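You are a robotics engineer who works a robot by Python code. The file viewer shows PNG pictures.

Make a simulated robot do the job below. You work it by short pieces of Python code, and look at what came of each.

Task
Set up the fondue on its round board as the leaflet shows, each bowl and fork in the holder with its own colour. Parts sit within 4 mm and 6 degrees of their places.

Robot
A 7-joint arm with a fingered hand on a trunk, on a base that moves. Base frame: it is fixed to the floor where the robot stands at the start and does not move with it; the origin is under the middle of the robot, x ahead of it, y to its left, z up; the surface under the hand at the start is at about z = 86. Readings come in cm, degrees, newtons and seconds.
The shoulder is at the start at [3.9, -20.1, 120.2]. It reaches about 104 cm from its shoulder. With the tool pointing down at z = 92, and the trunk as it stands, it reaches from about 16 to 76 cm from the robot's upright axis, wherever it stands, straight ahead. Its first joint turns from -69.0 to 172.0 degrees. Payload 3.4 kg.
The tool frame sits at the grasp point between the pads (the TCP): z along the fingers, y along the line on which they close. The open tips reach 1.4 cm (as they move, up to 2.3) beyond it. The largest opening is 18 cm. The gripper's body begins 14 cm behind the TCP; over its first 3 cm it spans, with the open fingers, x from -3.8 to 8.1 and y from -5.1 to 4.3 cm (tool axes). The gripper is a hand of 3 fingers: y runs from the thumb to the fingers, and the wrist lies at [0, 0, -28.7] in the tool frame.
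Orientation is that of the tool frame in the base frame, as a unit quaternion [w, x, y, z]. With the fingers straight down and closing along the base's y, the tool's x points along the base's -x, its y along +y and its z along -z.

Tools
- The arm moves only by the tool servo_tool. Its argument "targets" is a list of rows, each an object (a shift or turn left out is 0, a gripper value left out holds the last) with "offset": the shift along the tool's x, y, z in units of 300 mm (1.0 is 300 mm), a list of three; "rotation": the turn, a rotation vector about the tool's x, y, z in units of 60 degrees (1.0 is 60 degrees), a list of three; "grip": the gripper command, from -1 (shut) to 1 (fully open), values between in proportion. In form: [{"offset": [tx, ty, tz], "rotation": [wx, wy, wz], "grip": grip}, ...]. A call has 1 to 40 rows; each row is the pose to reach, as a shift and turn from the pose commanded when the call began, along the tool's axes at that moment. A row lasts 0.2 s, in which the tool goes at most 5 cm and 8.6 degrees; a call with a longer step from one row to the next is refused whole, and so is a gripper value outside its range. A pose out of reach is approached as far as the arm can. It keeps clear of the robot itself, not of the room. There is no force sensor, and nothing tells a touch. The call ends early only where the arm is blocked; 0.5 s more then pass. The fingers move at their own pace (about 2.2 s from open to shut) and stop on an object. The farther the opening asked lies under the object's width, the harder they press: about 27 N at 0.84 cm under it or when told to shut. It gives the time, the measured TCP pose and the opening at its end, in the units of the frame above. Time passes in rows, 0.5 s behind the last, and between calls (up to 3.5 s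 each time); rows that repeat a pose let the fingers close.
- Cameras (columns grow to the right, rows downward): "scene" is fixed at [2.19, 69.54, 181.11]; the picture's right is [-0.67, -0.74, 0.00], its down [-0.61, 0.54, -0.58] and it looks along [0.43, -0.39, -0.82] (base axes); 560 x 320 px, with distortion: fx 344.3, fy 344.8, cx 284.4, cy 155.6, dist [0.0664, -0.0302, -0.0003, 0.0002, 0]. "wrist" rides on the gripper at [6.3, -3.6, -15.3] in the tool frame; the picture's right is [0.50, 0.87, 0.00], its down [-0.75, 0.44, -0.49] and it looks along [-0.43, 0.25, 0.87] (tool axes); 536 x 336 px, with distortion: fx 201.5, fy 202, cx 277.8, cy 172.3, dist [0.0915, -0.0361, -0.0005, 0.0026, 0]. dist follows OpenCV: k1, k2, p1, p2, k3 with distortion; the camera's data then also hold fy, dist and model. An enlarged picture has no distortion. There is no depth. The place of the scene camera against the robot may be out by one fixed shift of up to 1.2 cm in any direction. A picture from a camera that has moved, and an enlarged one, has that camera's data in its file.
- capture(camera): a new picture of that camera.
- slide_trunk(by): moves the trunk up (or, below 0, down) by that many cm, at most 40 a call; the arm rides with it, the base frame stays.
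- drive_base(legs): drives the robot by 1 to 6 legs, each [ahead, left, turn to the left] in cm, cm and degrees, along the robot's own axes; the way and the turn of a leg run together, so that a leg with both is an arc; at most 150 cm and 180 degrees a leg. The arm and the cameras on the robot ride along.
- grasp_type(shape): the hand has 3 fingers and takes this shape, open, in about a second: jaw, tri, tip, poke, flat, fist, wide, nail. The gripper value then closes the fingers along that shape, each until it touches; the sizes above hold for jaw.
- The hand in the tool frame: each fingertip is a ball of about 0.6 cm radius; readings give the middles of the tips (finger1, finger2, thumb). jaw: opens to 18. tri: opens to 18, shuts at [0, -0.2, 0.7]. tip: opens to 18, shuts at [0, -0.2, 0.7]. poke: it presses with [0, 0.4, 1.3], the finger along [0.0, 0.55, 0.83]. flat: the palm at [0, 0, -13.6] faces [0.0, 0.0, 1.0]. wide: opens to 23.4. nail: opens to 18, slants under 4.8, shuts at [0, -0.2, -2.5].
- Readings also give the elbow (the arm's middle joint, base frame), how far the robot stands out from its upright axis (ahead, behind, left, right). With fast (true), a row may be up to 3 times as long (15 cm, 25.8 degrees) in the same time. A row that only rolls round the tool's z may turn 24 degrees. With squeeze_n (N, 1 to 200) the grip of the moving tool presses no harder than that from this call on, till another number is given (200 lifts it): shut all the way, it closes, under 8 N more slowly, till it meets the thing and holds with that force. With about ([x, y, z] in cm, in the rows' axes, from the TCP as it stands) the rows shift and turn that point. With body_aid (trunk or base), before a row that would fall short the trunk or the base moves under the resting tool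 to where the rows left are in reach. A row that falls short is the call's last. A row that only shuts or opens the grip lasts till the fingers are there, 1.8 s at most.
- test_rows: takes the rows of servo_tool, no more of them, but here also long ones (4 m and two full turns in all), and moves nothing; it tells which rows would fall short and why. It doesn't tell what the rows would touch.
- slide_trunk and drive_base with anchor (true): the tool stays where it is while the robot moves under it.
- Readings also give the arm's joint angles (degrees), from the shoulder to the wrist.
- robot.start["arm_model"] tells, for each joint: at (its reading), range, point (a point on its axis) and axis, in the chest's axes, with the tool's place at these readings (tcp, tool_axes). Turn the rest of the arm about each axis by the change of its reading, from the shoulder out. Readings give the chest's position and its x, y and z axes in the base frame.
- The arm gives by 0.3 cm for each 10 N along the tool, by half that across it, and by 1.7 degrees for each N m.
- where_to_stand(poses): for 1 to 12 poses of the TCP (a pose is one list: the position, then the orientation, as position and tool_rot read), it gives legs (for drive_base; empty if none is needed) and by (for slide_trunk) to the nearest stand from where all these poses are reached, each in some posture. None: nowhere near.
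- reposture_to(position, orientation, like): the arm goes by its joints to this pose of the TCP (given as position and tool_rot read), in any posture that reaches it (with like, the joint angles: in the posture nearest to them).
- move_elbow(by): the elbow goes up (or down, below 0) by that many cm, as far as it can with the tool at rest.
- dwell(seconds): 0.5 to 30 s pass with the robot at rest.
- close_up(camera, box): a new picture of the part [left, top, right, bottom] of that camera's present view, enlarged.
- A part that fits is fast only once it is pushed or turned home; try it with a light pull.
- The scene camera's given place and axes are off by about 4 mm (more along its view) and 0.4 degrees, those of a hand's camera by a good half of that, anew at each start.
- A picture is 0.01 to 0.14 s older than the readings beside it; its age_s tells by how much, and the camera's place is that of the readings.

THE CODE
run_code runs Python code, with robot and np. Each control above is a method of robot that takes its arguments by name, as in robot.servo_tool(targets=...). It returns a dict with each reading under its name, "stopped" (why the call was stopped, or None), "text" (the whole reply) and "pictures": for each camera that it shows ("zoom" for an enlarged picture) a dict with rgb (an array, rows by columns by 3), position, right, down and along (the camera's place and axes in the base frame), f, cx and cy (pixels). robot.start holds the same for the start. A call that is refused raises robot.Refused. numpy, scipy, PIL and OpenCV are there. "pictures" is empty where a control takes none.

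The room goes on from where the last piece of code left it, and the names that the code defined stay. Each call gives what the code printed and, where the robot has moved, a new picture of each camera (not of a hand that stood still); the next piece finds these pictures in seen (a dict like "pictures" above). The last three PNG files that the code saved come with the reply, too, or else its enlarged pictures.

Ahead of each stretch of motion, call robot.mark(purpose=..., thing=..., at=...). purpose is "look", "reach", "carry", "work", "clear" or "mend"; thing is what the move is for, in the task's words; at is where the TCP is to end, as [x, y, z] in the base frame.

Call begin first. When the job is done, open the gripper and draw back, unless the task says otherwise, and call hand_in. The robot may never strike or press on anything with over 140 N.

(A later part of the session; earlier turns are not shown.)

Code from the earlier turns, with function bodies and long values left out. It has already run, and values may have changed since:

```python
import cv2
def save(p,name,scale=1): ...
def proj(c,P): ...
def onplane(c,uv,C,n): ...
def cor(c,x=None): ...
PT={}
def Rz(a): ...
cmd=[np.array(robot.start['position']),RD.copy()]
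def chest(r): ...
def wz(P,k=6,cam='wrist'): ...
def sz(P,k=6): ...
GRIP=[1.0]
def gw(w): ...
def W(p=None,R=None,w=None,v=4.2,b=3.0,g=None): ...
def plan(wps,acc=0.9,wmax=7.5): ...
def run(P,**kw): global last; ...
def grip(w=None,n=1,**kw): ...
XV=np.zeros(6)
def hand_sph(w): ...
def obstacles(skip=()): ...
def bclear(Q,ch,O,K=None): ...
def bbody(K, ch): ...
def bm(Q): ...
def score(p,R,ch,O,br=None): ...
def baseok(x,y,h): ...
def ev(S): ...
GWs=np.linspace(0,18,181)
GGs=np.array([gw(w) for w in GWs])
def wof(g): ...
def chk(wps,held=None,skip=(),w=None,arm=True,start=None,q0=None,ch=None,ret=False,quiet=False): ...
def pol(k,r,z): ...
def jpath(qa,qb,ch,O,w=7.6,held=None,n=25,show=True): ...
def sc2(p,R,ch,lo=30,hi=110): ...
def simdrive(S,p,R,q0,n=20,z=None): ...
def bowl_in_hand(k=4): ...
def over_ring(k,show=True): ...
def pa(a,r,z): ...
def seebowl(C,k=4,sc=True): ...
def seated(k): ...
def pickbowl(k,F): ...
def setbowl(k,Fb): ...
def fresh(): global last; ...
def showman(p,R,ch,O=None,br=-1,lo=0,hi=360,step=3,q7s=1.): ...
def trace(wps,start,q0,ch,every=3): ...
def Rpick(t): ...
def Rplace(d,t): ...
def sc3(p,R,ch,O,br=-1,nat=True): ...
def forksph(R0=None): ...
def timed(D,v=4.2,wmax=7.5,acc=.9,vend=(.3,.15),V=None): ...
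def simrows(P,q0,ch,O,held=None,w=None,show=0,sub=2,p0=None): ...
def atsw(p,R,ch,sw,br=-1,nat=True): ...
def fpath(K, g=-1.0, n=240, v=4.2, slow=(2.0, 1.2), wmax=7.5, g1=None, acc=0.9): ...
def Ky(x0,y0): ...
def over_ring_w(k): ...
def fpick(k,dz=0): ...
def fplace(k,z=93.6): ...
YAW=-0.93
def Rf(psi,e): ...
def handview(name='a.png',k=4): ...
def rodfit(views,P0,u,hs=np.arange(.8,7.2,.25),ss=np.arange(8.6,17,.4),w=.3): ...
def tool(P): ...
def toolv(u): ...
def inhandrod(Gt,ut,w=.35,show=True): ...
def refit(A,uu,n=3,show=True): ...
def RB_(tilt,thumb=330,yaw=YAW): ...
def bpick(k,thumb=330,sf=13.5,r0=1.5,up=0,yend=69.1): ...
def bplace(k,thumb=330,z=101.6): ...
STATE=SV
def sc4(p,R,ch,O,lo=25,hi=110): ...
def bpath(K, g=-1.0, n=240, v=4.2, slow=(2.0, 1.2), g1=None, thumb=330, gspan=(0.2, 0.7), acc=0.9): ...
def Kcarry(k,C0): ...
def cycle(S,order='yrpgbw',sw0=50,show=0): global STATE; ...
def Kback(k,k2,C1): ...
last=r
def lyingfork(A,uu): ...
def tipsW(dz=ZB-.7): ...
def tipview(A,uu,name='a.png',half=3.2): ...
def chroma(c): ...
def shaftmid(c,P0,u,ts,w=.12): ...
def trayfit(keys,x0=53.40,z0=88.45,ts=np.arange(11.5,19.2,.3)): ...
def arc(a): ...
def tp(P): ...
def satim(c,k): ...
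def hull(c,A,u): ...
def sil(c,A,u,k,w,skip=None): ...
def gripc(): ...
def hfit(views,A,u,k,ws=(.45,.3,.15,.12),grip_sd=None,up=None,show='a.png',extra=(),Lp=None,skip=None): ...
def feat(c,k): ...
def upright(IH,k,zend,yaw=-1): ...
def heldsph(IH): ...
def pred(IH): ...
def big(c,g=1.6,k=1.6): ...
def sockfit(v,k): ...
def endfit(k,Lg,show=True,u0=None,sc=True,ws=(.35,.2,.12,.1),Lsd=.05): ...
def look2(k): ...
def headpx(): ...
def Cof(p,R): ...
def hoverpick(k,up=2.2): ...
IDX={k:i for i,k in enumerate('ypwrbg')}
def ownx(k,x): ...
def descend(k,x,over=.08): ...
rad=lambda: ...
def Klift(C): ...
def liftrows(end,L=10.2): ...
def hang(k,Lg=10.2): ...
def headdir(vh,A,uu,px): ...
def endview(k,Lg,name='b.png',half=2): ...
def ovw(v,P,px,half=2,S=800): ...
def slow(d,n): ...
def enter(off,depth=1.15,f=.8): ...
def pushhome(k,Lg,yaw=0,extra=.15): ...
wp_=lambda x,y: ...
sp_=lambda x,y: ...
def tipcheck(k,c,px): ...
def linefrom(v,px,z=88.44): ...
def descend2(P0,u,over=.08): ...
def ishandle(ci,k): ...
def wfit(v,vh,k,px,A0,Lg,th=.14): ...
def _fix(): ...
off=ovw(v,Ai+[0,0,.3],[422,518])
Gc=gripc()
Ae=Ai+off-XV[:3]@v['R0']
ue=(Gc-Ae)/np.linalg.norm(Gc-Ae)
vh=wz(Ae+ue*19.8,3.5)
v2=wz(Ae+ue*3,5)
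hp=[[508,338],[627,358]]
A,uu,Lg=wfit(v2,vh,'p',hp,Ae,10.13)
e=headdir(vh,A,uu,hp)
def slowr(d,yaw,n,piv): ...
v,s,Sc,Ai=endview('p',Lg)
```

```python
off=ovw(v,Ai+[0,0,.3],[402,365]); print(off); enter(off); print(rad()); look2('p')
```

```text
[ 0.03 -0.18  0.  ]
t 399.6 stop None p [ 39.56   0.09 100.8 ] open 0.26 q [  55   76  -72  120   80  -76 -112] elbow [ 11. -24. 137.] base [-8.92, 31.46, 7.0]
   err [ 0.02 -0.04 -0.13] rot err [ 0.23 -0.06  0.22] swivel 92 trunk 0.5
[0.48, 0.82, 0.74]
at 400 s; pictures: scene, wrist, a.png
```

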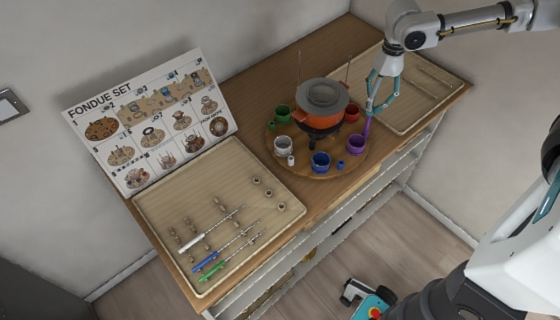

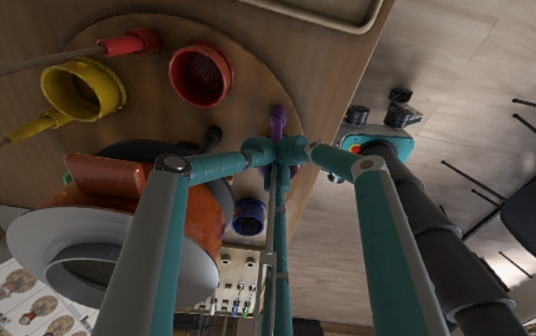

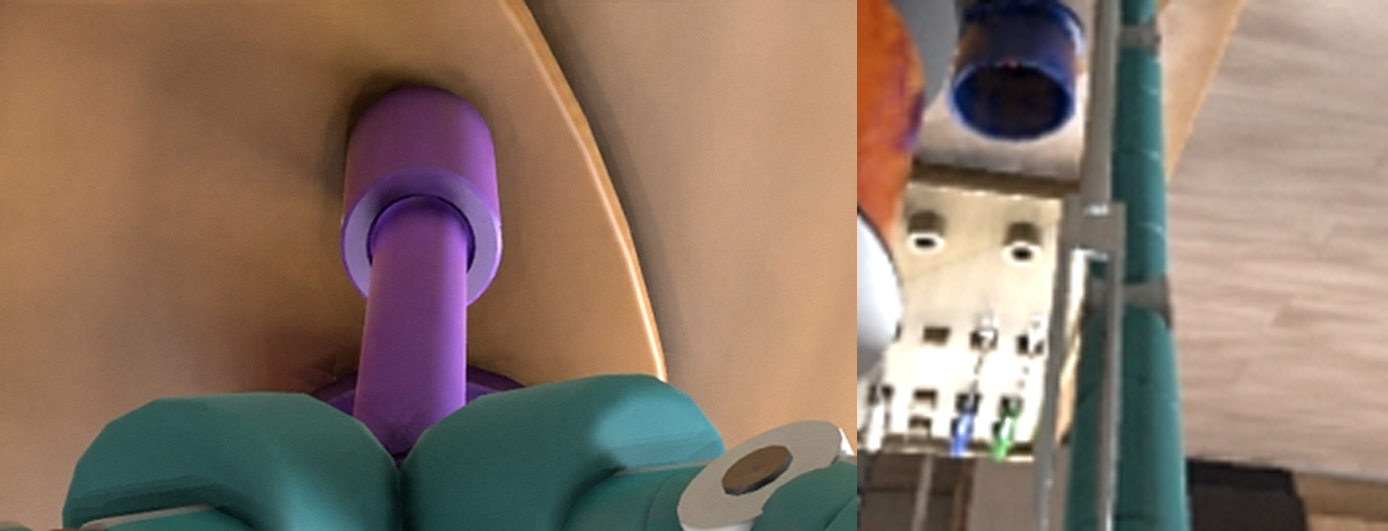

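```python
robot.mark(purpose='work',thing='purple fork',at=[39.3,0.6,98.6])
pushhome('p',Lg,yaw=0); print(rad())
```

```text
wloc [] shift(base) [0. 0. 0.] turn [0. 0. 0.] res 0.000
push [-0.44  0.46 -2.23]
t 400.8 stop None p [39.21  0.71 98.65] open 0.28 q [  53   75  -73  120   78  -74 -111] elbow [ 11. -23. 136.] base [-8.92, 31.46, 7.0]
   err [ 0.11  0.12 -0.04] rot err [ 0.3  -0.16  0.37] swivel 93 trunk 0.5
[0.48, 0.82, 0.74]
at 401 s; pictures: scene, wrist, a.png
```

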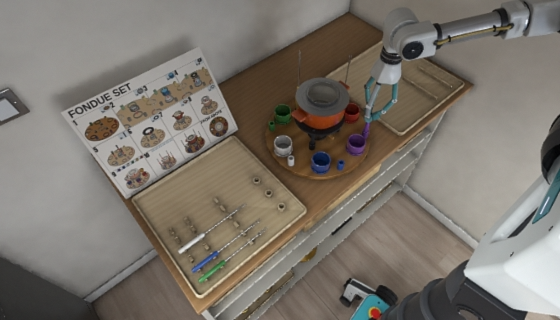

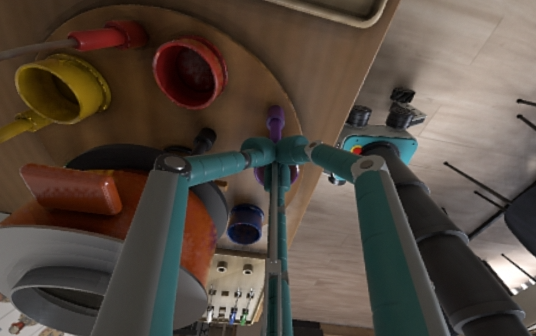

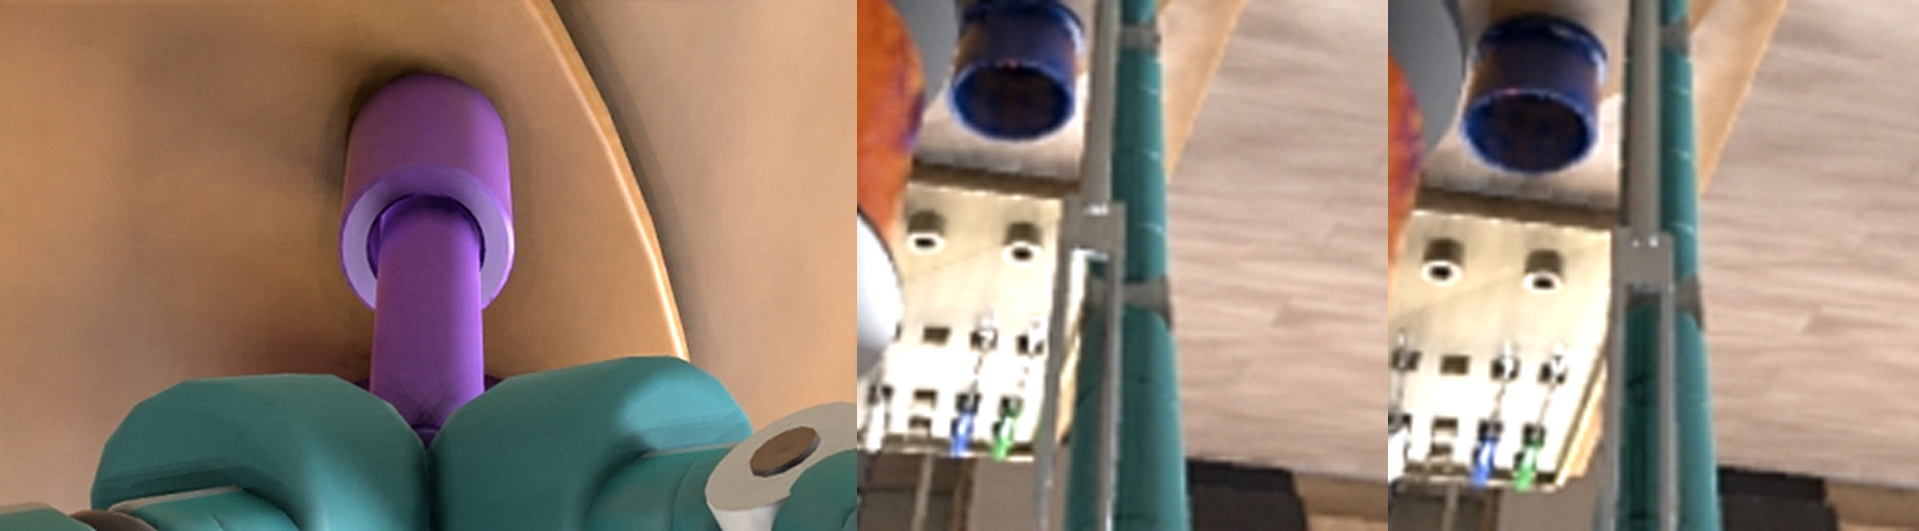

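```python
def headview(k):
    Gc=gripc(); B=np.r_[PT[k+'S'][:2],88.2]; u=(Gc-B)/np.linalg.norm(Gc-B); vh=wz(B+u*19.8,3.5); save(cv2.resize(np.clip(vh['rgb']*2.,0,255).astype(np.uint8),None,fx=2,fy=2,interpolation=cv2.INTER_CUBIC),'b.png'); print('grip',Gc,'tilt',np.degrees(u[:2])); return B,u,vh
def headz(vh,B,u,px,th=.14):
    n=vh['position']-B; n-=u*(n@u); n/=np.linalg.norm(n); E=onplane(vh,np.array(px,float)/2,B+n*th,n); print('head edge at s=%.2f'%((E.mean(0)-B)@u),'width %.2f'%np.linalg.norm(E[0]-E[1])); headdir(vh,B,u,px)
B,ub,vh=headview('p')
```

```text
grip [39.34  0.92 98.32] tilt [0.53 0.91]
at 401 s; pictures: b.png
```

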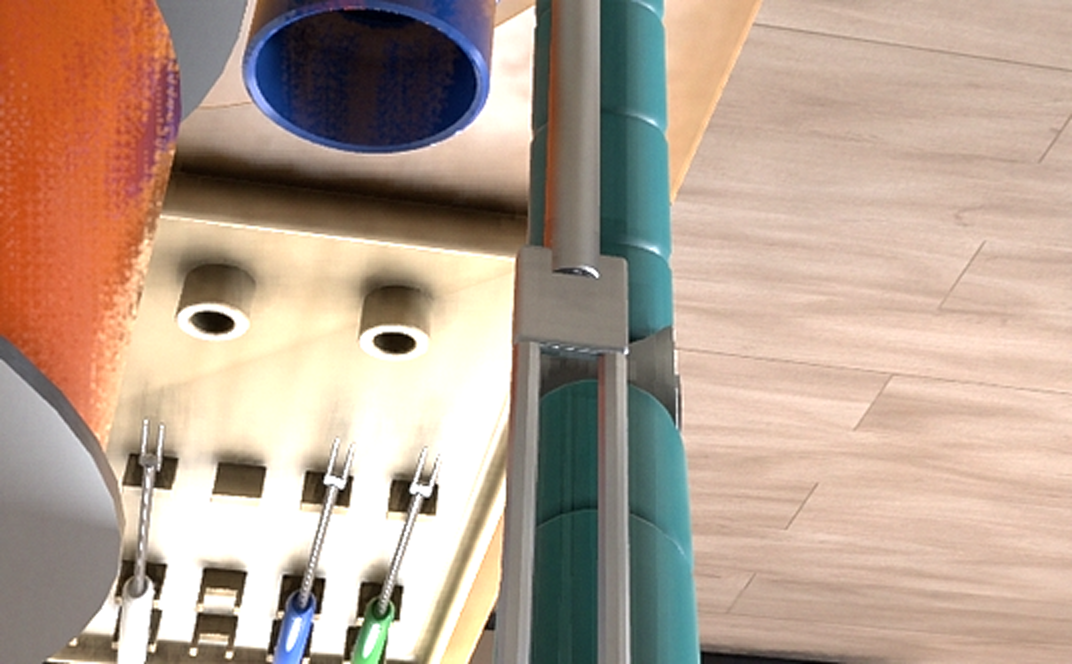

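```python
headz(vh,B,ub,[[514,339],[629,351]])
R=cmd[1]; print([ (R@np.array(t)).round(2) for t in last['fingertips']])
for k in 'gbw': print(k,hoverpick(k)[0])
```

```text
head edge at s=19.90 width 0.76
head width 0.75 prongs 1.0 centre-axis [-0.18 -0.37  0.01]
[array([-0.36, -0.27, -0.64]), array([-0.16,  0.87, -0.53]), array([ 0.68, -0.16, -0.72])]
g [36.25 58.35 90.7 ]
b [39.68 58.3  90.7 ]
w [46.5 58.2 90.7]
at 401 s; pictures: none, as the robot has not moved
```

```python
STATE['fork']['p']='set'
c0=cmd[0].copy(); R0=cmd[1].copy(); pk,Rk=hoverpick('g'); pk=pk+[0,0,0]
dirn=np.array([np.cos(np.radians(104)),np.sin(np.radians(104)),0])
p1=c0+[0,-.3,3.2]; p2=p1+dirn*8+[0,0,1.7]
wp=[W(p1,w=2.6,v=2.0,b=1.2),W(p2,v=3.5,b=2.5),W([35.3,22,104.5],RB_(6),v=4.2,b=5),W([36,42,102],RB_(25),w=1.7,v=4.2,b=5),W(pk+[0,-1.5,3.5],Rk,v=3.5,b=2),W(pk,Rk,v=1.6)]
GR=GRIP[0]; GRIP[0]=gw(2.6); P=plan(wp); GRIP[0]=GR
_=simrows(P,last['joint angles'],chest(last),obstacles(),None,.3,show=1); print(tp(P))
```

```text
0 [39.  1. 99.] z [-0.   0.1 -1. ] x [-0.3 -0.9 -0.1] [  53   75  -72  119   78  -75 -111] sw 92 E [ 11. -24. 136.] pfork/dist -0.5, handles/prox 4.6 
    1 [ 39.   0. 101.] z [-0.   0.1 -1. ] x [-0.3 -0.9 -0.1] [  54   76  -72  120   80  -76 -111] sw 92 E [ 11. -24. 137.] pfork/dist -0.6, handles/mid 5.0 
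    2 [ 39.   1. 102.] z [-0.   0.1 -1. ] x [-0.3 -0.9 -0.1] [  55   76  -71  122   80  -77 -110] sw 91 E [ 11. -24. 137.] pfork/dist -0.7, handles/mid 5.3 
    3 [ 38.   3. 102.] z [-0.   0.1 -1. ] x [-0.3 -0.9 -0.1] [  55   75  -71  123   80  -78 -107] sw 90 E [ 11. -24. 137.] pfork/pad 0.2, pot/mid 4.4 
    4 [ 38.   5. 103.] z [-0.   0.1 -1. ] x [-0.3 -0.9 -0.1] [  56   73  -71  126   79  -80 -103] sw 89 E [ 12. -23. 136.] pfork/pad 2.2, pot/mid 3.2 
    5 [ 37.   7. 103.] z [-0.   0.1 -1. ] x [-0.3 -0.9 -0.1] [  56   71  -71  128   78  -81 -100] sw 87 E [ 13. -23. 136.] pot/mid 2.6, pfork/prox 3.6 
    6 [ 37.   9. 104.] z [-0.   0.1 -1. ] x [-0.3 -0.9 -0.1] [ 57  69 -71 129  77 -82 -95] sw 86 E [ 14. -22. 135.] pot/mid 2.2, collar/mid 5.2 
    7 [ 37.  12. 104.] z [-0.   0.1 -1. ] x [-0.4 -0.9 -0.1] [ 57  67 -72 130  76 -83 -90] sw 84 E [ 15. -21. 134.] pot/mid 2.2, collar/mid 5.0 
    8 [ 36.  15. 104.] z [-0.   0.1 -1. ] x [-0.4 -0.9 -0.1] [ 57  63 -72 131  74 -85 -83] sw 82 E [ 17. -20. 133.] pot/mid 2.7, collar/mid 5.4 
    9 [ 36.  18. 104.] z [-0.   0.1 -1. ] x [-0.5 -0.9 -0.1] [ 58  59 -73 132  73 -87 -75] sw 79 E [ 19. -18. 132.] pot/mid 4.0, collar/mid 6.7 
    10 [ 36.  21. 104.] z [-0.   0.1 -1. ] x [-0.5 -0.9 -0.1] [ 58  55 -73 132  71 -88 -70] sw 77 E [ 20. -16. 131.] pot/mid 5.5, collar/prox 8.0 
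    11 [ 35.  24. 104.] z [ 0.   0.1 -1. ] x [-0.5 -0.9 -0.1] [ 58  51 -73 132  70 -88 -66] sw 76 E [ 22. -14. 130.] pot/mid 7.1, collar/prox 9.5 
    12 [ 35.  27. 104.] z [ 0.   0.2 -1. ] x [-0.5 -0.8 -0.2] [ 57  48 -73 130  69 -86 -64] sw 74 E [ 22. -13. 129.] pot/prox 8.5, handles/mid 9.9 
    13 [ 36.  31. 103.] z [ 0.   0.2 -1. ] x [-0.5 -0.8 -0.2] [ 56  45 -74 129  67 -83 -63] sw 72 E [ 23. -11. 128.] pot/prox 10.3, handles/prox 10.4 
    14 [ 36.  35. 103.] z [ 0.   0.3 -1. ] x [-0.5 -0.8 -0.3] [ 55  42 -74 127  65 -80 -63] sw 70 E [ 24.  -9. 126.] handles/prox 11.7, pot/prox 12.8 
    15 [ 36.  38. 102.] z [ 0.   0.4 -0.9] x [-0.5 -0.8 -0.3] [ 54  39 -74 125  64 -78 -62] sw 68 E [ 24.  -7. 125.] trayL/pad 13.4, handles/prox 13.5 
    16 [ 36.  41. 102.] z [ 0.   0.4 -0.9] x [-0.5 -0.8 -0.4] [ 53  36 -74 122  62 -75 -62] sw 66 E [ 25.  -5. 124.] gfork/pad 12.5, bfork/pad 12.6 
    17 [ 36.  44. 101.] z [ 0.   0.5 -0.9] x [-0.5 -0.8 -0.4] [ 51  33 -75 120  59 -72 -62] sw 65 E [ 25.  -4. 123.] gfork/pad 10.5, bfork/pad 10.6 
    18 [36. 47. 99.] z [ 0.   0.5 -0.9] x [-0.5 -0.7 -0.4] [ 49  30 -75 117  57 -68 -63] sw 63 E [ 24.  -2. 121.] gfork/pad 8.8, bfork/pad 8.9 
    19 [36. 50. 98.] z [ 0.   0.5 -0.8] x [-0.5 -0.7 -0.5] [ 47  27 -76 113  55 -64 -64] sw 61 E [ 24.  -0. 120.] gfork/pad 7.2, bfork/pad 7.3 
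    20 [36. 53. 96.] z [ 0.   0.6 -0.8] x [-0.5 -0.7 -0.5] [ 46  24 -76 109  53 -60 -65] sw 59 E [ 23.   1. 118.] gfork/pad 5.7, bfork/pad 5.8 
    21 [36. 55. 95.] z [ 0.   0.6 -0.8] x [-0.5 -0.7 -0.5] [ 44  22 -77 105  52 -57 -67] sw 57 E [ 23.   3. 118.] gfork/pad 4.5, bfork/pad 4.7 
    22 [36. 57. 94.] z [ 0.   0.6 -0.8] x [-0.5 -0.7 -0.6] [ 43  20 -77 102  51 -54 -68] sw 56 E [ 23.   4. 117.] gfork/pad 3.4, bfork/pad 3.6 
    23 [36. 58. 92.] z [ 0.   0.6 -0.8] x [-0.5 -0.7 -0.6] [ 42  19 -78  99  51 -52 -69] sw 55 E [ 22.   5. 116.] gfork/pad 1.9, bfork/pad 2.2 
    24 [36. 58. 91.] z [ 0.   0.6 -0.8] x [-0.5 -0.7 -0.6] [ 42  17 -78  97  51 -51 -70] sw 55 E [ 22.   6. 116.] gfork/pad 0.7, bfork/pad 1.1 
    25 [36. 58. 91.] z [ 0.   0.6 -0.8] x [-0.5 -0.7 -0.6] [ 42  17 -78  96  50 -51 -70] sw 55 E [ 22.   6. 116.] gfork/pad 0.3, bfork/pad 0.7 
26 rows; pfork/dist@2 -0.7, gfork/pad@25 0.3, bfork/pad@25 0.7, trayL/pad@25 1.5, table/pad@25 2.1, pot/mid@7 2.2 | fails 0 margin 12 body 17 maxstep 7 q [ 42  17 -78  96  50 -51 -70] sw 55
every row is in reach
at 401 s; pictures: scene, wrist
```

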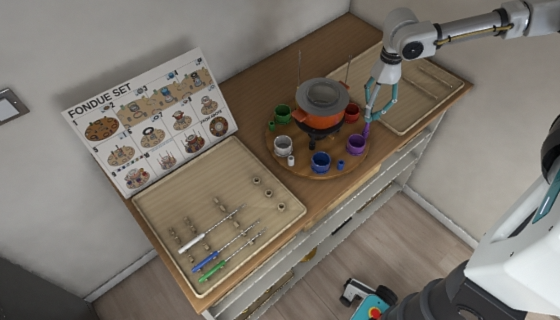

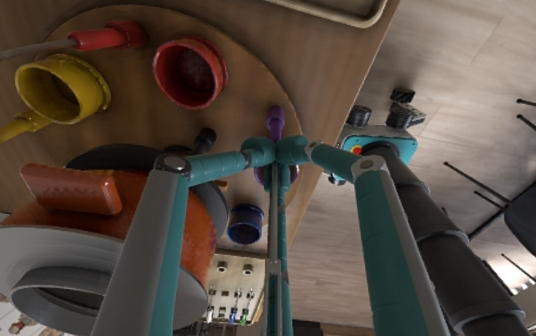

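```python
print(GGs,GWs,P[0][2],wof(P[0][2]))
S_,N_=hand_sph(wof(P[0][2]))
for s_,n_ in zip(S_,N_):
    if s_[2]>-6: print(n_,s_.round(2),'%.2f'%(np.hypot(s_[0],s_[1])-s_[3]))
```

```text
[-1.   -0.99 -0.98 -0.97 -0.96 -0.94 -0.93 -0.92 -0.91 -0.9  -0.89 -0.88 -0.87 -0.86 -0.84 -0.83 -0.82 -0.81 -0.8  -0.79 -0.78 -0.77 -0.76 -0.74
 -0.73 -0.72 -0.71 -0.7  -0.69 -0.68 -0.67 -0.66 -0.64 -0.63 -0.62 -0.61 -0.6  -0.59 -0.58 -0.57 -0.56 -0.54 -0.53 -0.52 -0.51 -0.5  -0.49 -0.48
 -0.47 -0.46 -0.44 -0.43 -0.42 -0.41 -0.4  -0.39 -0.38 -0.37 -0.36 -0.34 -0.33 -0.32 -0.31 -0.3  -0.29 -0.28 -0.27 -0.26 -0.24 -0.23 -0.22 -0.21
 -0.2  -0.19 -0.18 -0.17 -0.16 -0.14 -0.13 -0.12 -0.11 -0.1  -0.09 -0.08 -0.07 -0.06 -0.04 -0.03 -0.02 -0.01  0.    0.01  0.02  0.03  0.04  0.06
  0.07  0.08  0.09  0.1   0.11  0.12  0.13  0.14  0.16  0.17  0.18  0.19  0.2   0.21  0.22  0.23  0.24  0.26  0.27  0.28  0.29  0.3   0.31  0.32
  0.33  0.34  0.36  0.37  0.38  0.39  0.4   0.41  0.42  0.43  0.44  0.46  0.47  0.48  0.49  0.5   0.51  0.52  0.53  0.54  0.56  0.57  0.58  0.59
  0.6   0.61  0.62  0.63  0.64  0.66  0.67  0.68  0.69  0.7   0.71  0.72  0.73  0.74  0.76  0.77  0.78  0.79  0.8   0.81  0.82  0.83  0.84  0.86
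  0.87  0.88  0.89  0.9   0.91  0.92  0.93  0.94  0.96  0.97  0.98  0.99  1.  ] [ 0.   0.1  0.2  0.3  0.4  0.5  0.6  0.7  0.8  0.9  1.   1.1  1.2  1.3  1.4  1.5  1.6  1.7  1.8  1.9  2.   2.1  2.2  2.3  2.4  2.5  2.6  2.7  2.8
  2.9  3.   3.1  3.2  3.3  3.4  3.5  3.6  3.7  3.8  3.9  4.   4.1  4.2  4.3  4.4  4.5  4.6  4.7  4.8  4.9  5.   5.1  5.2  5.3  5.4  5.5  5.6  5.7
  5.8  5.9  6.   6.1  6.2  6.3  6.4  6.5  6.6  6.7  6.8  6.9  7.   7.1  7.2  7.3  7.4  7.5  7.6  7.7  7.8  7.9  8.   8.1  8.2  8.3  8.4  8.5  8.6
  8.7  8.8  8.9  9.   9.1  9.2  9.3  9.4  9.5  9.6  9.7  9.8  9.9 10.  10.1 10.2 10.3 10.4 10.5 10.6 10.7 10.8 10.9 11.  11.1 11.2 11.3 11.4 11.5
 11.6 11.7 11.8 11.9 12.  12.1 12.2 12.3 12.4 12.5 12.6 12.7 12.8 12.9 13.  13.1 13.2 13.3 13.4 13.5 13.6 13.7 13.8 13.9 14.  14.1 14.2 14.3 14.4
 14.5 14.6 14.7 14.8 14.9 15.  15.1 15.2 15.3 15.4 15.5 15.6 15.7 15.8 15.9 16.  16.1 16.2 16.3 16.4 16.5 16.6 16.7 16.8 16.9 17.  17.1 17.2 17.3
 17.4 17.5 17.6 17.7 17.8 17.9 18. ] -0.711111111111111 2.6
mid [ 4.48  2.59 -5.77  0.85] 4.32
mid [ 4.23  2.44 -4.81  0.85] 4.03
mid [ 3.98  2.3  -3.86  0.85] 3.74
mid [ 3.72  2.15 -2.9   0.85] 3.45
dist [ 3.72  2.15 -2.9   0.62] 3.68
dist [ 3.2   1.85 -2.    0.62] 3.08
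dist [ 2.68  1.55 -1.1   0.62] 2.48
dist [ 2.17  1.25 -0.2   0.62] 1.88
dist [1.65 0.95 0.7  0.62] 1.28
pad [2.38 1.37 0.42 1.15] 1.60
pad [ 2.67  1.54 -0.08  1.15] 1.93
mid [-4.48  2.59 -5.77  0.85] 4.32
mid [-4.23  2.44 -4.81  0.85] 4.03
mid [-3.98  2.3  -3.86  0.85] 3.74
mid [-3.72  2.15 -2.9   0.85] 3.45
dist [-3.72  2.15 -2.9   0.62] 3.68
dist [-3.2   1.85 -2.    0.62] 3.08
dist [-2.68  1.55 -1.1   0.62] 2.48
dist [-2.17  1.25 -0.2   0.62] 1.88
dist [-1.65  0.95  0.7   0.62] 1.28
pad [-2.38  1.37  0.42  1.15] 1.60
pad [-2.67  1.54 -0.08  1.15] 1.93
mid [-0.   -5.17 -5.77  0.85] 4.32
mid [-0.   -4.88 -4.81  0.85] 4.03
mid [-0.   -4.59 -3.86  0.85] 3.74
mid [-0.   -4.3  -2.9   0.85] 3.45
dist [-0.   -4.3  -2.9   0.62] 3.68
dist [-0.   -3.7  -2.    0.62] 3.08
dist [-0.   -3.1  -1.1   0.62] 2.48
dist [-0.   -2.5  -0.2   0.62] 1.88
dist [-0.   -1.9   0.7   0.62] 1.28
pad [-0.   -2.75  0.42  1.15] 1.60
pad [-0.   -3.08 -0.08  1.15] 1.93
at 401 s; pictures: none, as the robot has not moved
```

```python
p1=c0+[0,0,3.2]+np.r_[PT['pS'][:2]-Cof(np.array(last['position']),R0)[:2],0]; dirn=np.array([np.cos(np.radians(106)),np.sin(np.radians(106)),0]); p2=p1+dirn*7+[0,0,1.7]
wp=[W(p1,w=2.6,v=2.0,b=1.2),W(p2,v=3.5,b=2.5),W([34.3,20,104.5],RB_(6),w=1.7,v=4.2,b=5),W([36,42,102],RB_(25),w=1.7,v=4.2,b=5),W(pk+[0,-1.5,3.5],Rk,v=3.5,b=2),W(pk,Rk,v=1.6)]
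GR=GRIP[0]; GRIP[0]=gw(2.6); P=plan(wp); GRIP[0]=GR
_=simrows(P[:12],last['joint angles'],chest(last),obstacles(),show=1); _=simrows(P,last['joint angles'],chest(last),obstacles()); print(tp(P))
```

```text
0 [39.  1. 99.] z [-0.   0.1 -1. ] x [-0.3 -0.9 -0.1] [  53   75  -72  119   78  -75 -111] sw 92 E [ 11. -24. 136.] pfork/dist 0.7, handles/mid 4.2 
    1 [ 39.   1. 101.] z [-0.   0.1 -1. ] x [-0.3 -0.9 -0.1] [  54   76  -72  120   80  -76 -111] sw 92 E [ 11. -24. 137.] pfork/dist 0.7, handles/mid 4.4 
    2 [ 39.   1. 102.] z [-0.   0.1 -1. ] x [-0.3 -0.9 -0.1] [  55   76  -71  122   80  -78 -110] sw 91 E [ 11. -24. 137.] pfork/dist 0.3, handles/mid 4.6 
    3 [ 38.   3. 103.] z [-0.   0.1 -1. ] x [-0.3 -0.9 -0.1] [  56   75  -71  124   80  -78 -107] sw 90 E [ 11. -24. 137.] pfork/pad 0.7, pot/mid 4.0 
    4 [ 38.   5. 103.] z [-0.   0.1 -1. ] x [-0.3 -0.9 -0.1] [  56   73  -71  126   79  -80 -103] sw 89 E [ 12. -23. 136.] pfork/pad 2.1, pot/mid 2.9 
    5 [ 37.   7. 103.] z [-0.   0.1 -1. ] x [-0.3 -0.9 -0.1] [ 56  72 -71 128  78 -81 -99] sw 87 E [ 13. -23. 136.] pot/mid 2.2, pfork/prox 3.6 
    6 [ 37.   9. 104.] z [-0.   0.1 -1. ] x [-0.4 -0.9 -0.1] [ 57  70 -71 130  77 -82 -95] sw 86 E [ 14. -22. 135.] pot/mid 1.9, pfork/prox 4.9 
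    7 [ 36.  12. 104.] z [-0.   0.1 -1. ] x [-0.4 -0.9 -0.1] [ 57  67 -72 131  76 -83 -88] sw 84 E [ 15. -21. 134.] pot/mid 2.1, collar/mid 5.1 
    8 [ 35.  15. 104.] z [-0.   0.1 -1. ] x [-0.4 -0.9 -0.1] [ 57  64 -72 133  74 -85 -80] sw 82 E [ 17. -20. 133.] pot/mid 3.1, collar/mid 5.9 
    9 [ 35.  18. 104.] z [-0.   0.1 -1. ] x [-0.5 -0.9 -0.1] [ 57  60 -73 134  72 -87 -73] sw 80 E [ 18. -18. 132.] pot/mid 4.4, collar/mid 7.1 
    10 [ 35.  21. 104.] z [ 0.   0.1 -1. ] x [-0.5 -0.9 -0.1] [ 57  56 -73 134  71 -87 -69] sw 78 E [ 20. -16. 131.] pot/mid 5.8, collar/prox 8.4 
    11 [ 35.  24. 104.] z [ 0.   0.2 -1. ] x [-0.5 -0.8 -0.1] [ 57  53 -73 133  70 -86 -66] sw 76 E [ 21. -15. 130.] pot/mid 7.2, collar/prox 9.6 
12 rows; pfork/dist@2 0.3, pot/mid@6 1.9, handles/mid@0 4.2, collar/mid@6 5.0, pbowl/pad@0 6.1, stand/pad@0 6.1 | fails 0 margin 10 body 17 maxstep 8 q [ 57  53 -73 133  70 -86 -66] sw 76
26 rows; bfork/pad@25 0.2, pfork/dist@2 0.3, gfork/dist@25 0.7, trayL/pad@25 1.3, table/pad@25 1.9, pot/mid@6 1.9 | fails 0 margin 10 body 17 maxstep 8 q [ 42  17 -78  96  51 -50 -70] sw 55
every row is in reach
at 401 s; pictures: scene, wrist
```

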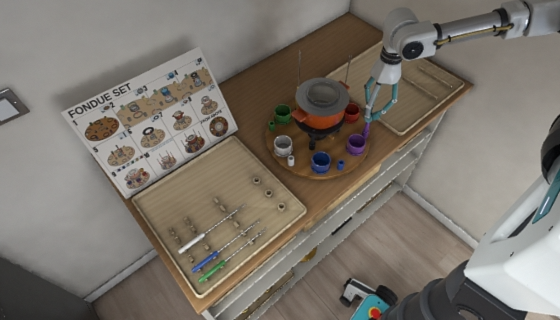

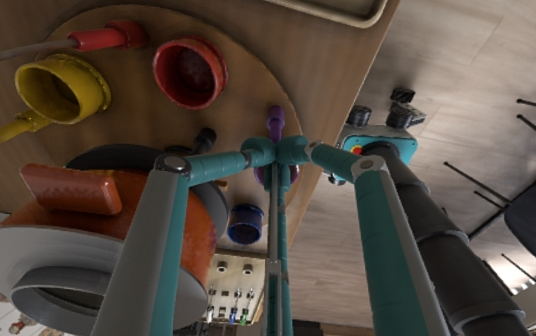

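```python
robot.mark(purpose='clear',thing='purple fork',at=[float(a) for a in p2])
grip(2.6)
s=sz(PT['pS']+[0,0,10],4); v=wz(PT['pS']+[0,0,3],4); save(np.hstack([big(v,2),big(s)]),'b.png')
```

```text
t 402.2 stop None p [39.1   0.72 98.5 ] open 2.56 q [  52   75  -73  120   78  -74 -111] elbow [ 11. -23. 136.] base [-8.92, 31.46, 7.0]
   err [ 0.    0.13 -0.19] rot err [0.33 0.02 0.13] swivel 93 trunk 0.5
   tips [[1.58, 0.89, 0.74], [-1.72, 0.95, 0.67], [0.03, -1.9, 0.65]]
at 402 s; pictures: scene, wrist, b.png
```

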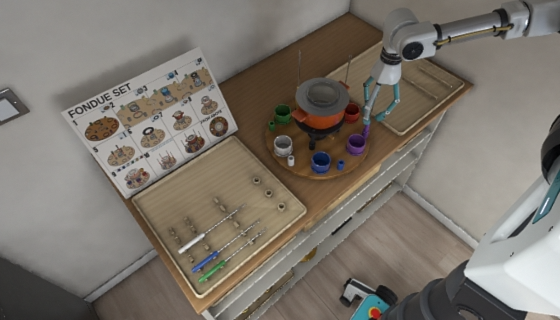

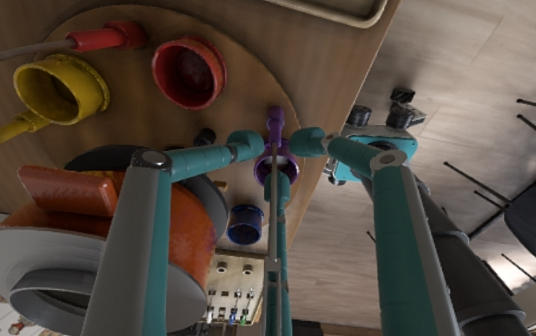

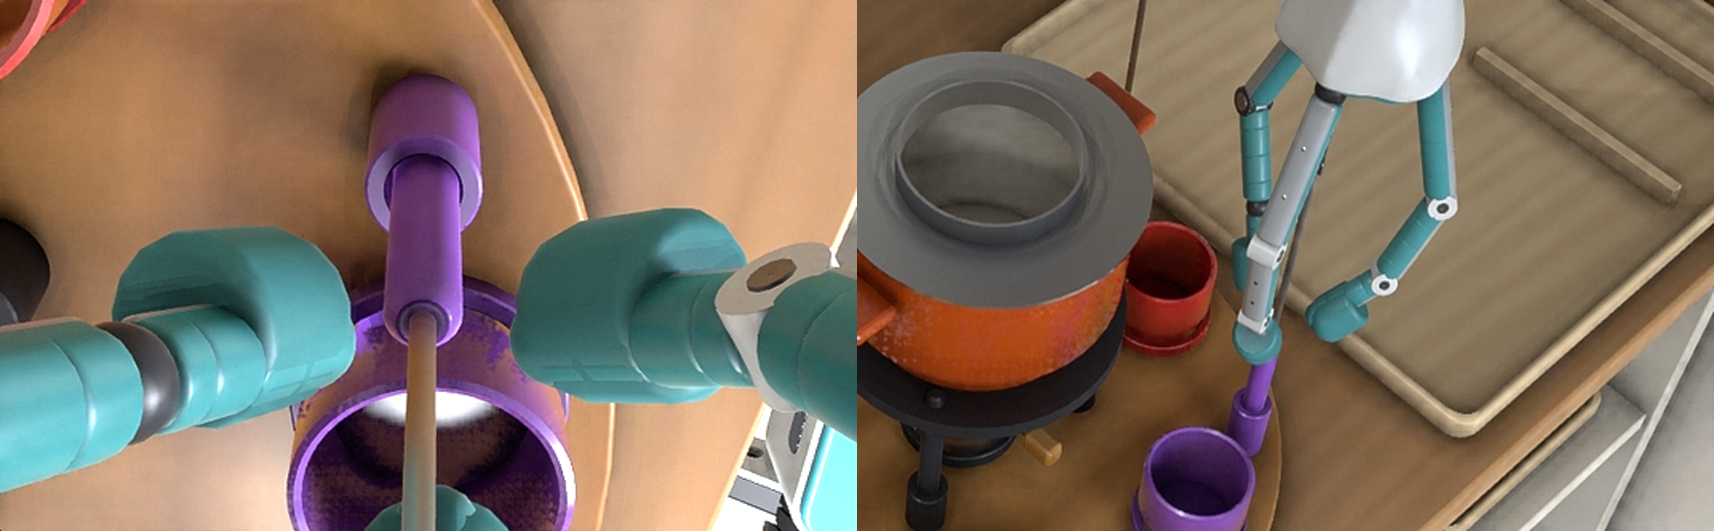

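```python
wp[0]['p']=p1+[.15,0,0]; wp[1]['p']=p2+[.15,0,0]
P=plan(wp); qd,res,inf=simrows(P,last['joint angles'],chest(last),obstacles()); assert res['pot'][0]>1.5 and res['pfork'][0]>.1
robot.mark(purpose='reach',thing='green fork',at=[float(a) for a in pk])
run(P); x=trayfit('wbg')
def shaftview(k,x):
    u=Rz(YAW)@[0,-1,0]; P0=np.array([53.40+x[0]-3.416*IDX[k]+.066,69.05,88.45+x[1]]); v=wz(P0+u*13,3)
    im=np.clip(v['rgb']*1.8,0,255).astype(np.uint8); im=cv2.resize(im,None,fx=2,fy=2,interpolation=cv2.INTER_CUBIC)
    for t in np.arange(0,23,1.):
        q=proj(v,P0+u*t)*2+.5; cv2.circle(im,(int(q[0]),int(q[1])),2,(255,0,0),-1); cv2.putText(im,'%d'%t,(int(q[0])+35,int(q[1])),0,.4,(255,255,0),1)
    save(im,'a.png'); return v
v=shaftview('g',x); s=sz(PT['pS']+[0,0,10],4); save(big(s,1.5,2),'b.png')
```

```text
26 rows; bfork/pad@25 0.2, pfork/dist@2 0.5, gfork/dist@25 0.7, trayL/pad@25 1.3, pot/mid@6 1.8, table/pad@25 1.9 | fails 0 margin 10 body 17 maxstep 8 q [ 42  17 -78  96  50 -51 -70] sw 55
t 407.9 stop None p [36.08 58.47 90.61] open 1.82 q [ 43  18 -80  98  50 -50 -68] elbow [ 23.   6. 116.] base [-8.92, 31.45, 7.0]
   err [-0.17  0.12 -0.09] rot err [-0.04 -0.14  0.07] swivel 56 trunk 0.5
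dx 0.066 dz -0.258 dyaw -0.36 slope -0.05 ['w 0.007(26)', 'b -0.082(26)', 'g 0.012(26)']
at 408 s; pictures: scene, wrist, a.png, b.png
```

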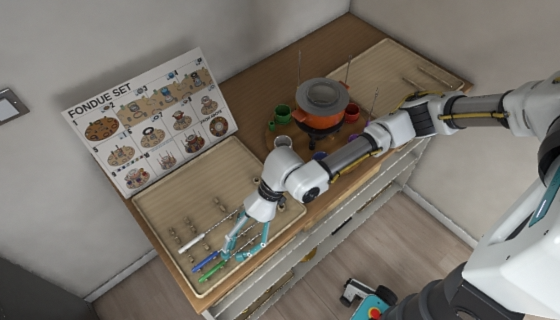

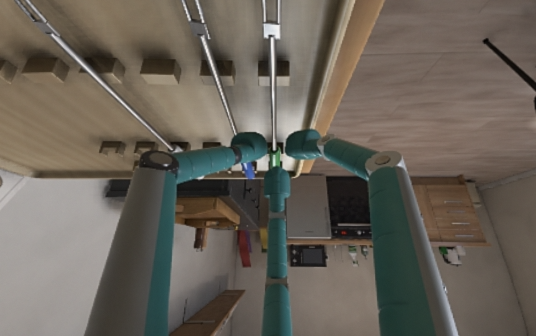

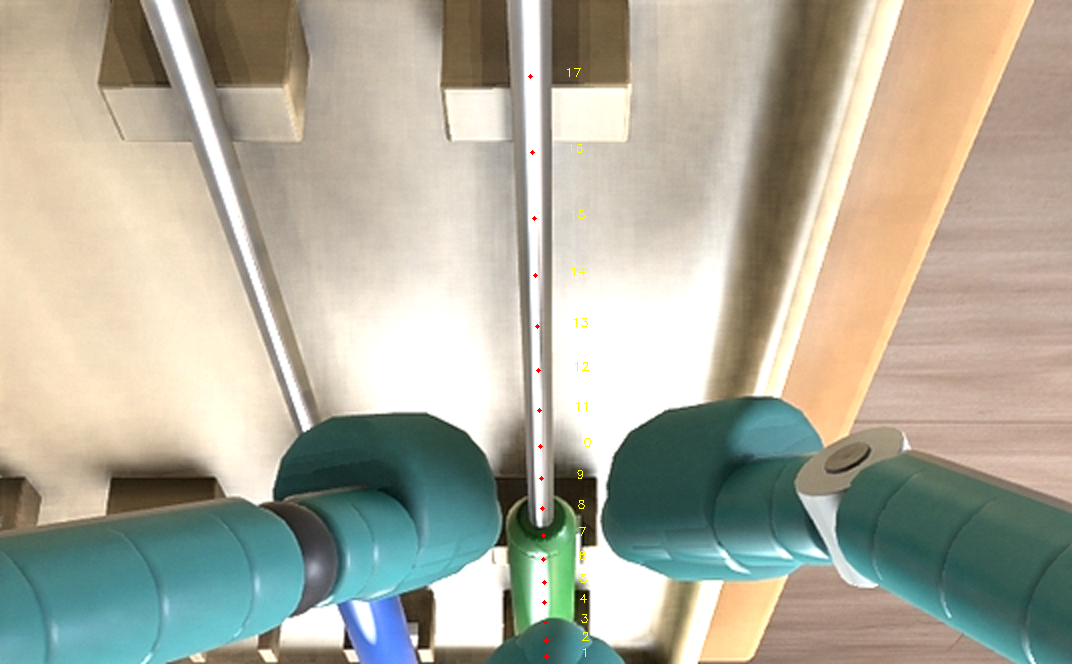

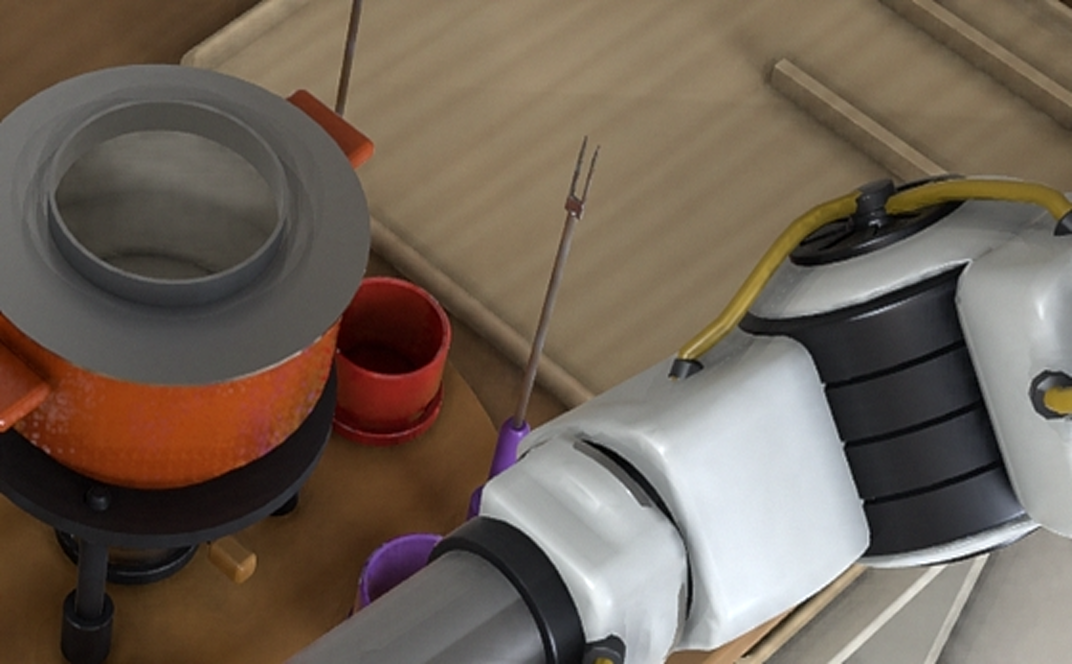

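```python
c=cor(dict(robot.capture(camera='wrist')['pictures']['wrist']))
v1=wz([46.3,52.6,87.6],6); v2=wz([36.1,52.6,87.6],6); v3=wz([49.7,52.6,87.6],6)
save(np.vstack([np.hstack([cv2.resize(np.clip(a['rgb']*2.,0,255).astype(np.uint8),None,fx=1.5,fy=1.5,interpolation=cv2.INTER_CUBIC) for a in (v1,v2)])]),'a.png'); print(v1['rgb'].shape)
```

```text
(332, 536, 3)
at 408 s; pictures: a.png
```

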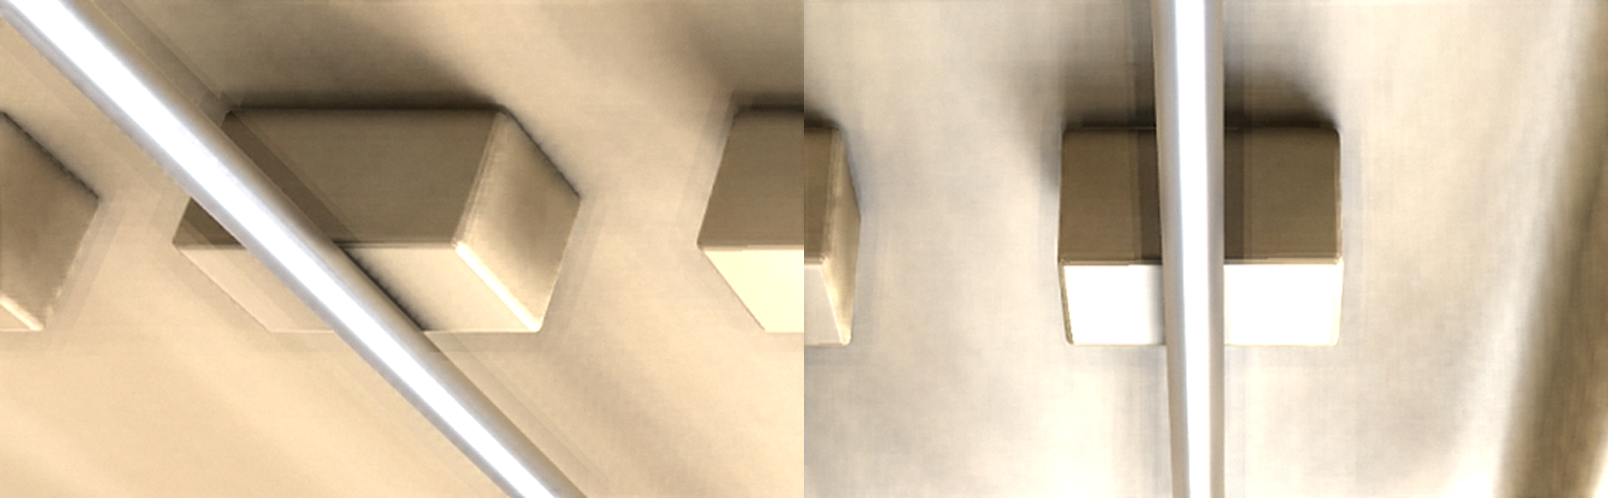

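```python
pw=np.array([[173,245],[459,243],[270,331],[540,331]])/1.5-.17; pg=(np.array([[1058,263],[1343,261],[1070,345],[1339,345]])-[804,0])/1.5-.17
for z in (88.0,88.1,88.25):
    a=onplane(v1,pw,np.array([0,0,z]),np.array([0,0,1.])); b=onplane(v2,pg,np.array([0,0,z]),np.array([0,0,1.])); print(z,np.linalg.norm(a-b,axis=1)/3,b.mean(0),a.mean(0))
```

```text
88.0 [3.42 3.43 3.42 3.43] [36.13 52.73 88.  ] [46.4  52.54 88.  ]
88.1 [3.39 3.39 3.39 3.4 ] [36.12 52.63 88.1 ] [46.29 52.44 88.1 ]
88.25 [3.33 3.34 3.34 3.34] [36.12 52.48 88.25] [46.13 52.29 88.25]
at 408 s; pictures: none, as the robot has not moved
```

```python
P0,u=linefrom(v,[[541,500],[540,446],[537,370],[535,276],[533,152],[531,20]],z=88.23); print(P0,u,last['opening'])
descend2(P0,u); tipview(P0,u)
```

```text
[36.51 69.05 88.23] [-0.02 -1.    0.  ] 1.82
yaw -1.15 shift 0.21 dz -2.41
t 408.9 stop None p [36.39 58.37 88.4 ] open 1.82 q [ 42  17 -81  95  50 -48 -70] elbow [ 22.   6. 115.] base [-8.92, 31.46, 7.0]
   err [-0.07  0.02  0.11] rot err [-0.02 -0.02  0.21] swivel 57 trunk 0.5
   f1 station 11.05 side -1.15 height -0.58 dist 1.29
   f2 station 9.37 side 0.08 height 0.86 dist 0.87
   th station 11.03 side 1.35 height -0.52 dist 1.45
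at 409 s; pictures: scene, wrist, a.png
```

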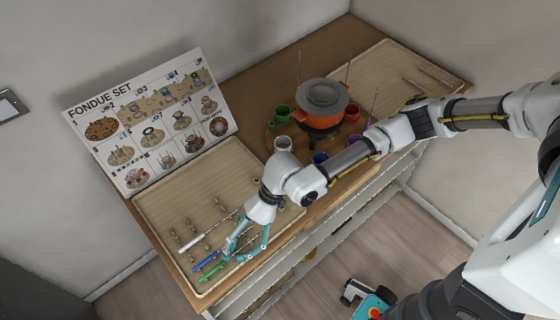

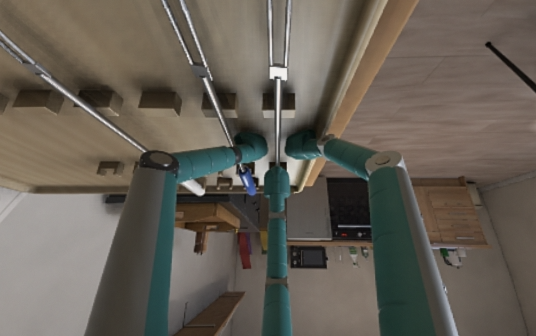

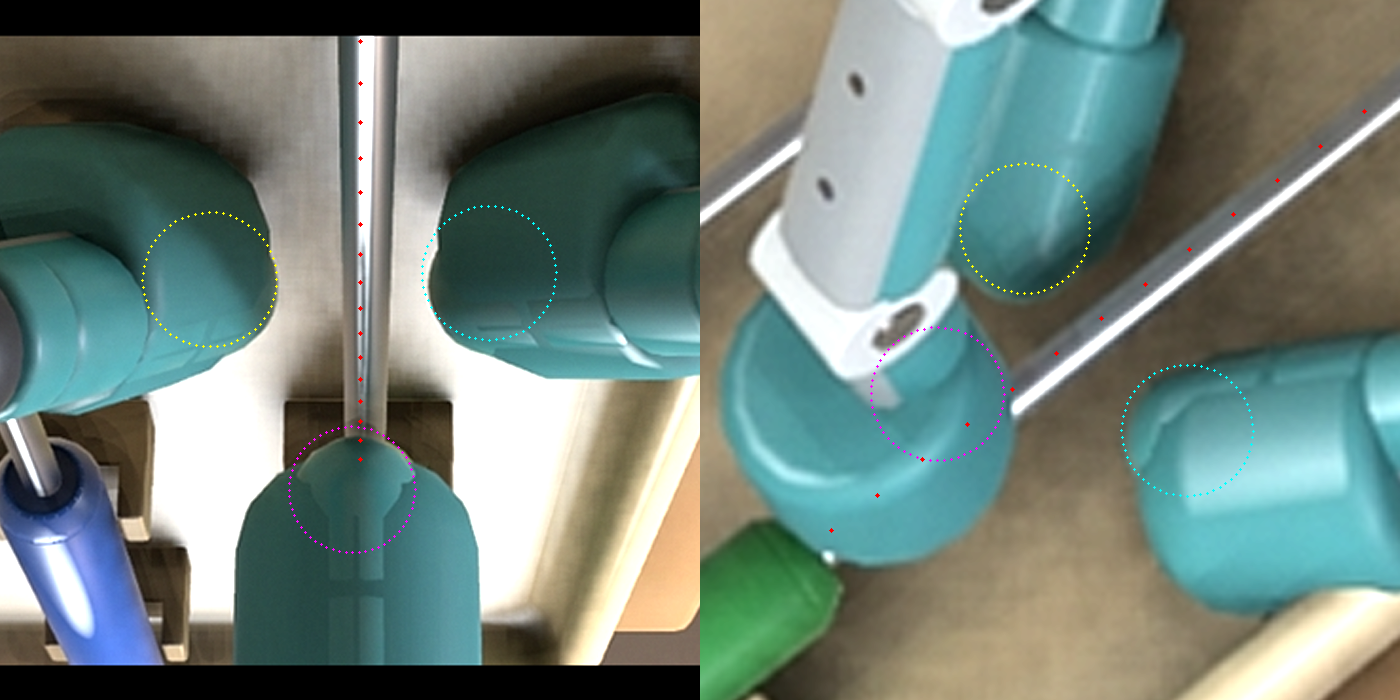

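```python
r=grip(squeeze_n=3); print(rad()); tipview(P0,u)
```

```text
t 410.3 stop None p [36.34 58.38 88.2 ] open 0.38 q [ 42  17 -81  95  50 -48 -70] elbow [ 22.   6. 116.] base [-8.92, 31.46, 7.0]
   err [-0.12  0.03 -0.09] rot err [0.11 0.01 0.29] swivel 57 trunk 0.5
   tips [[0.59, 0.31, 0.65], [-1.29, 0.83, 0.72], [0.0, -0.47, 0.7]]
[0.67, 1.53, 0.47]
   f1 station 10.76 side -0.51 height -0.49 dist 0.71
   f2 station 9.26 side -0.04 height 0.67 dist 0.68
   th station 10.62 side 0.46 height -0.45 dist 0.64
at 410 s; pictures: scene, wrist, a.png
```

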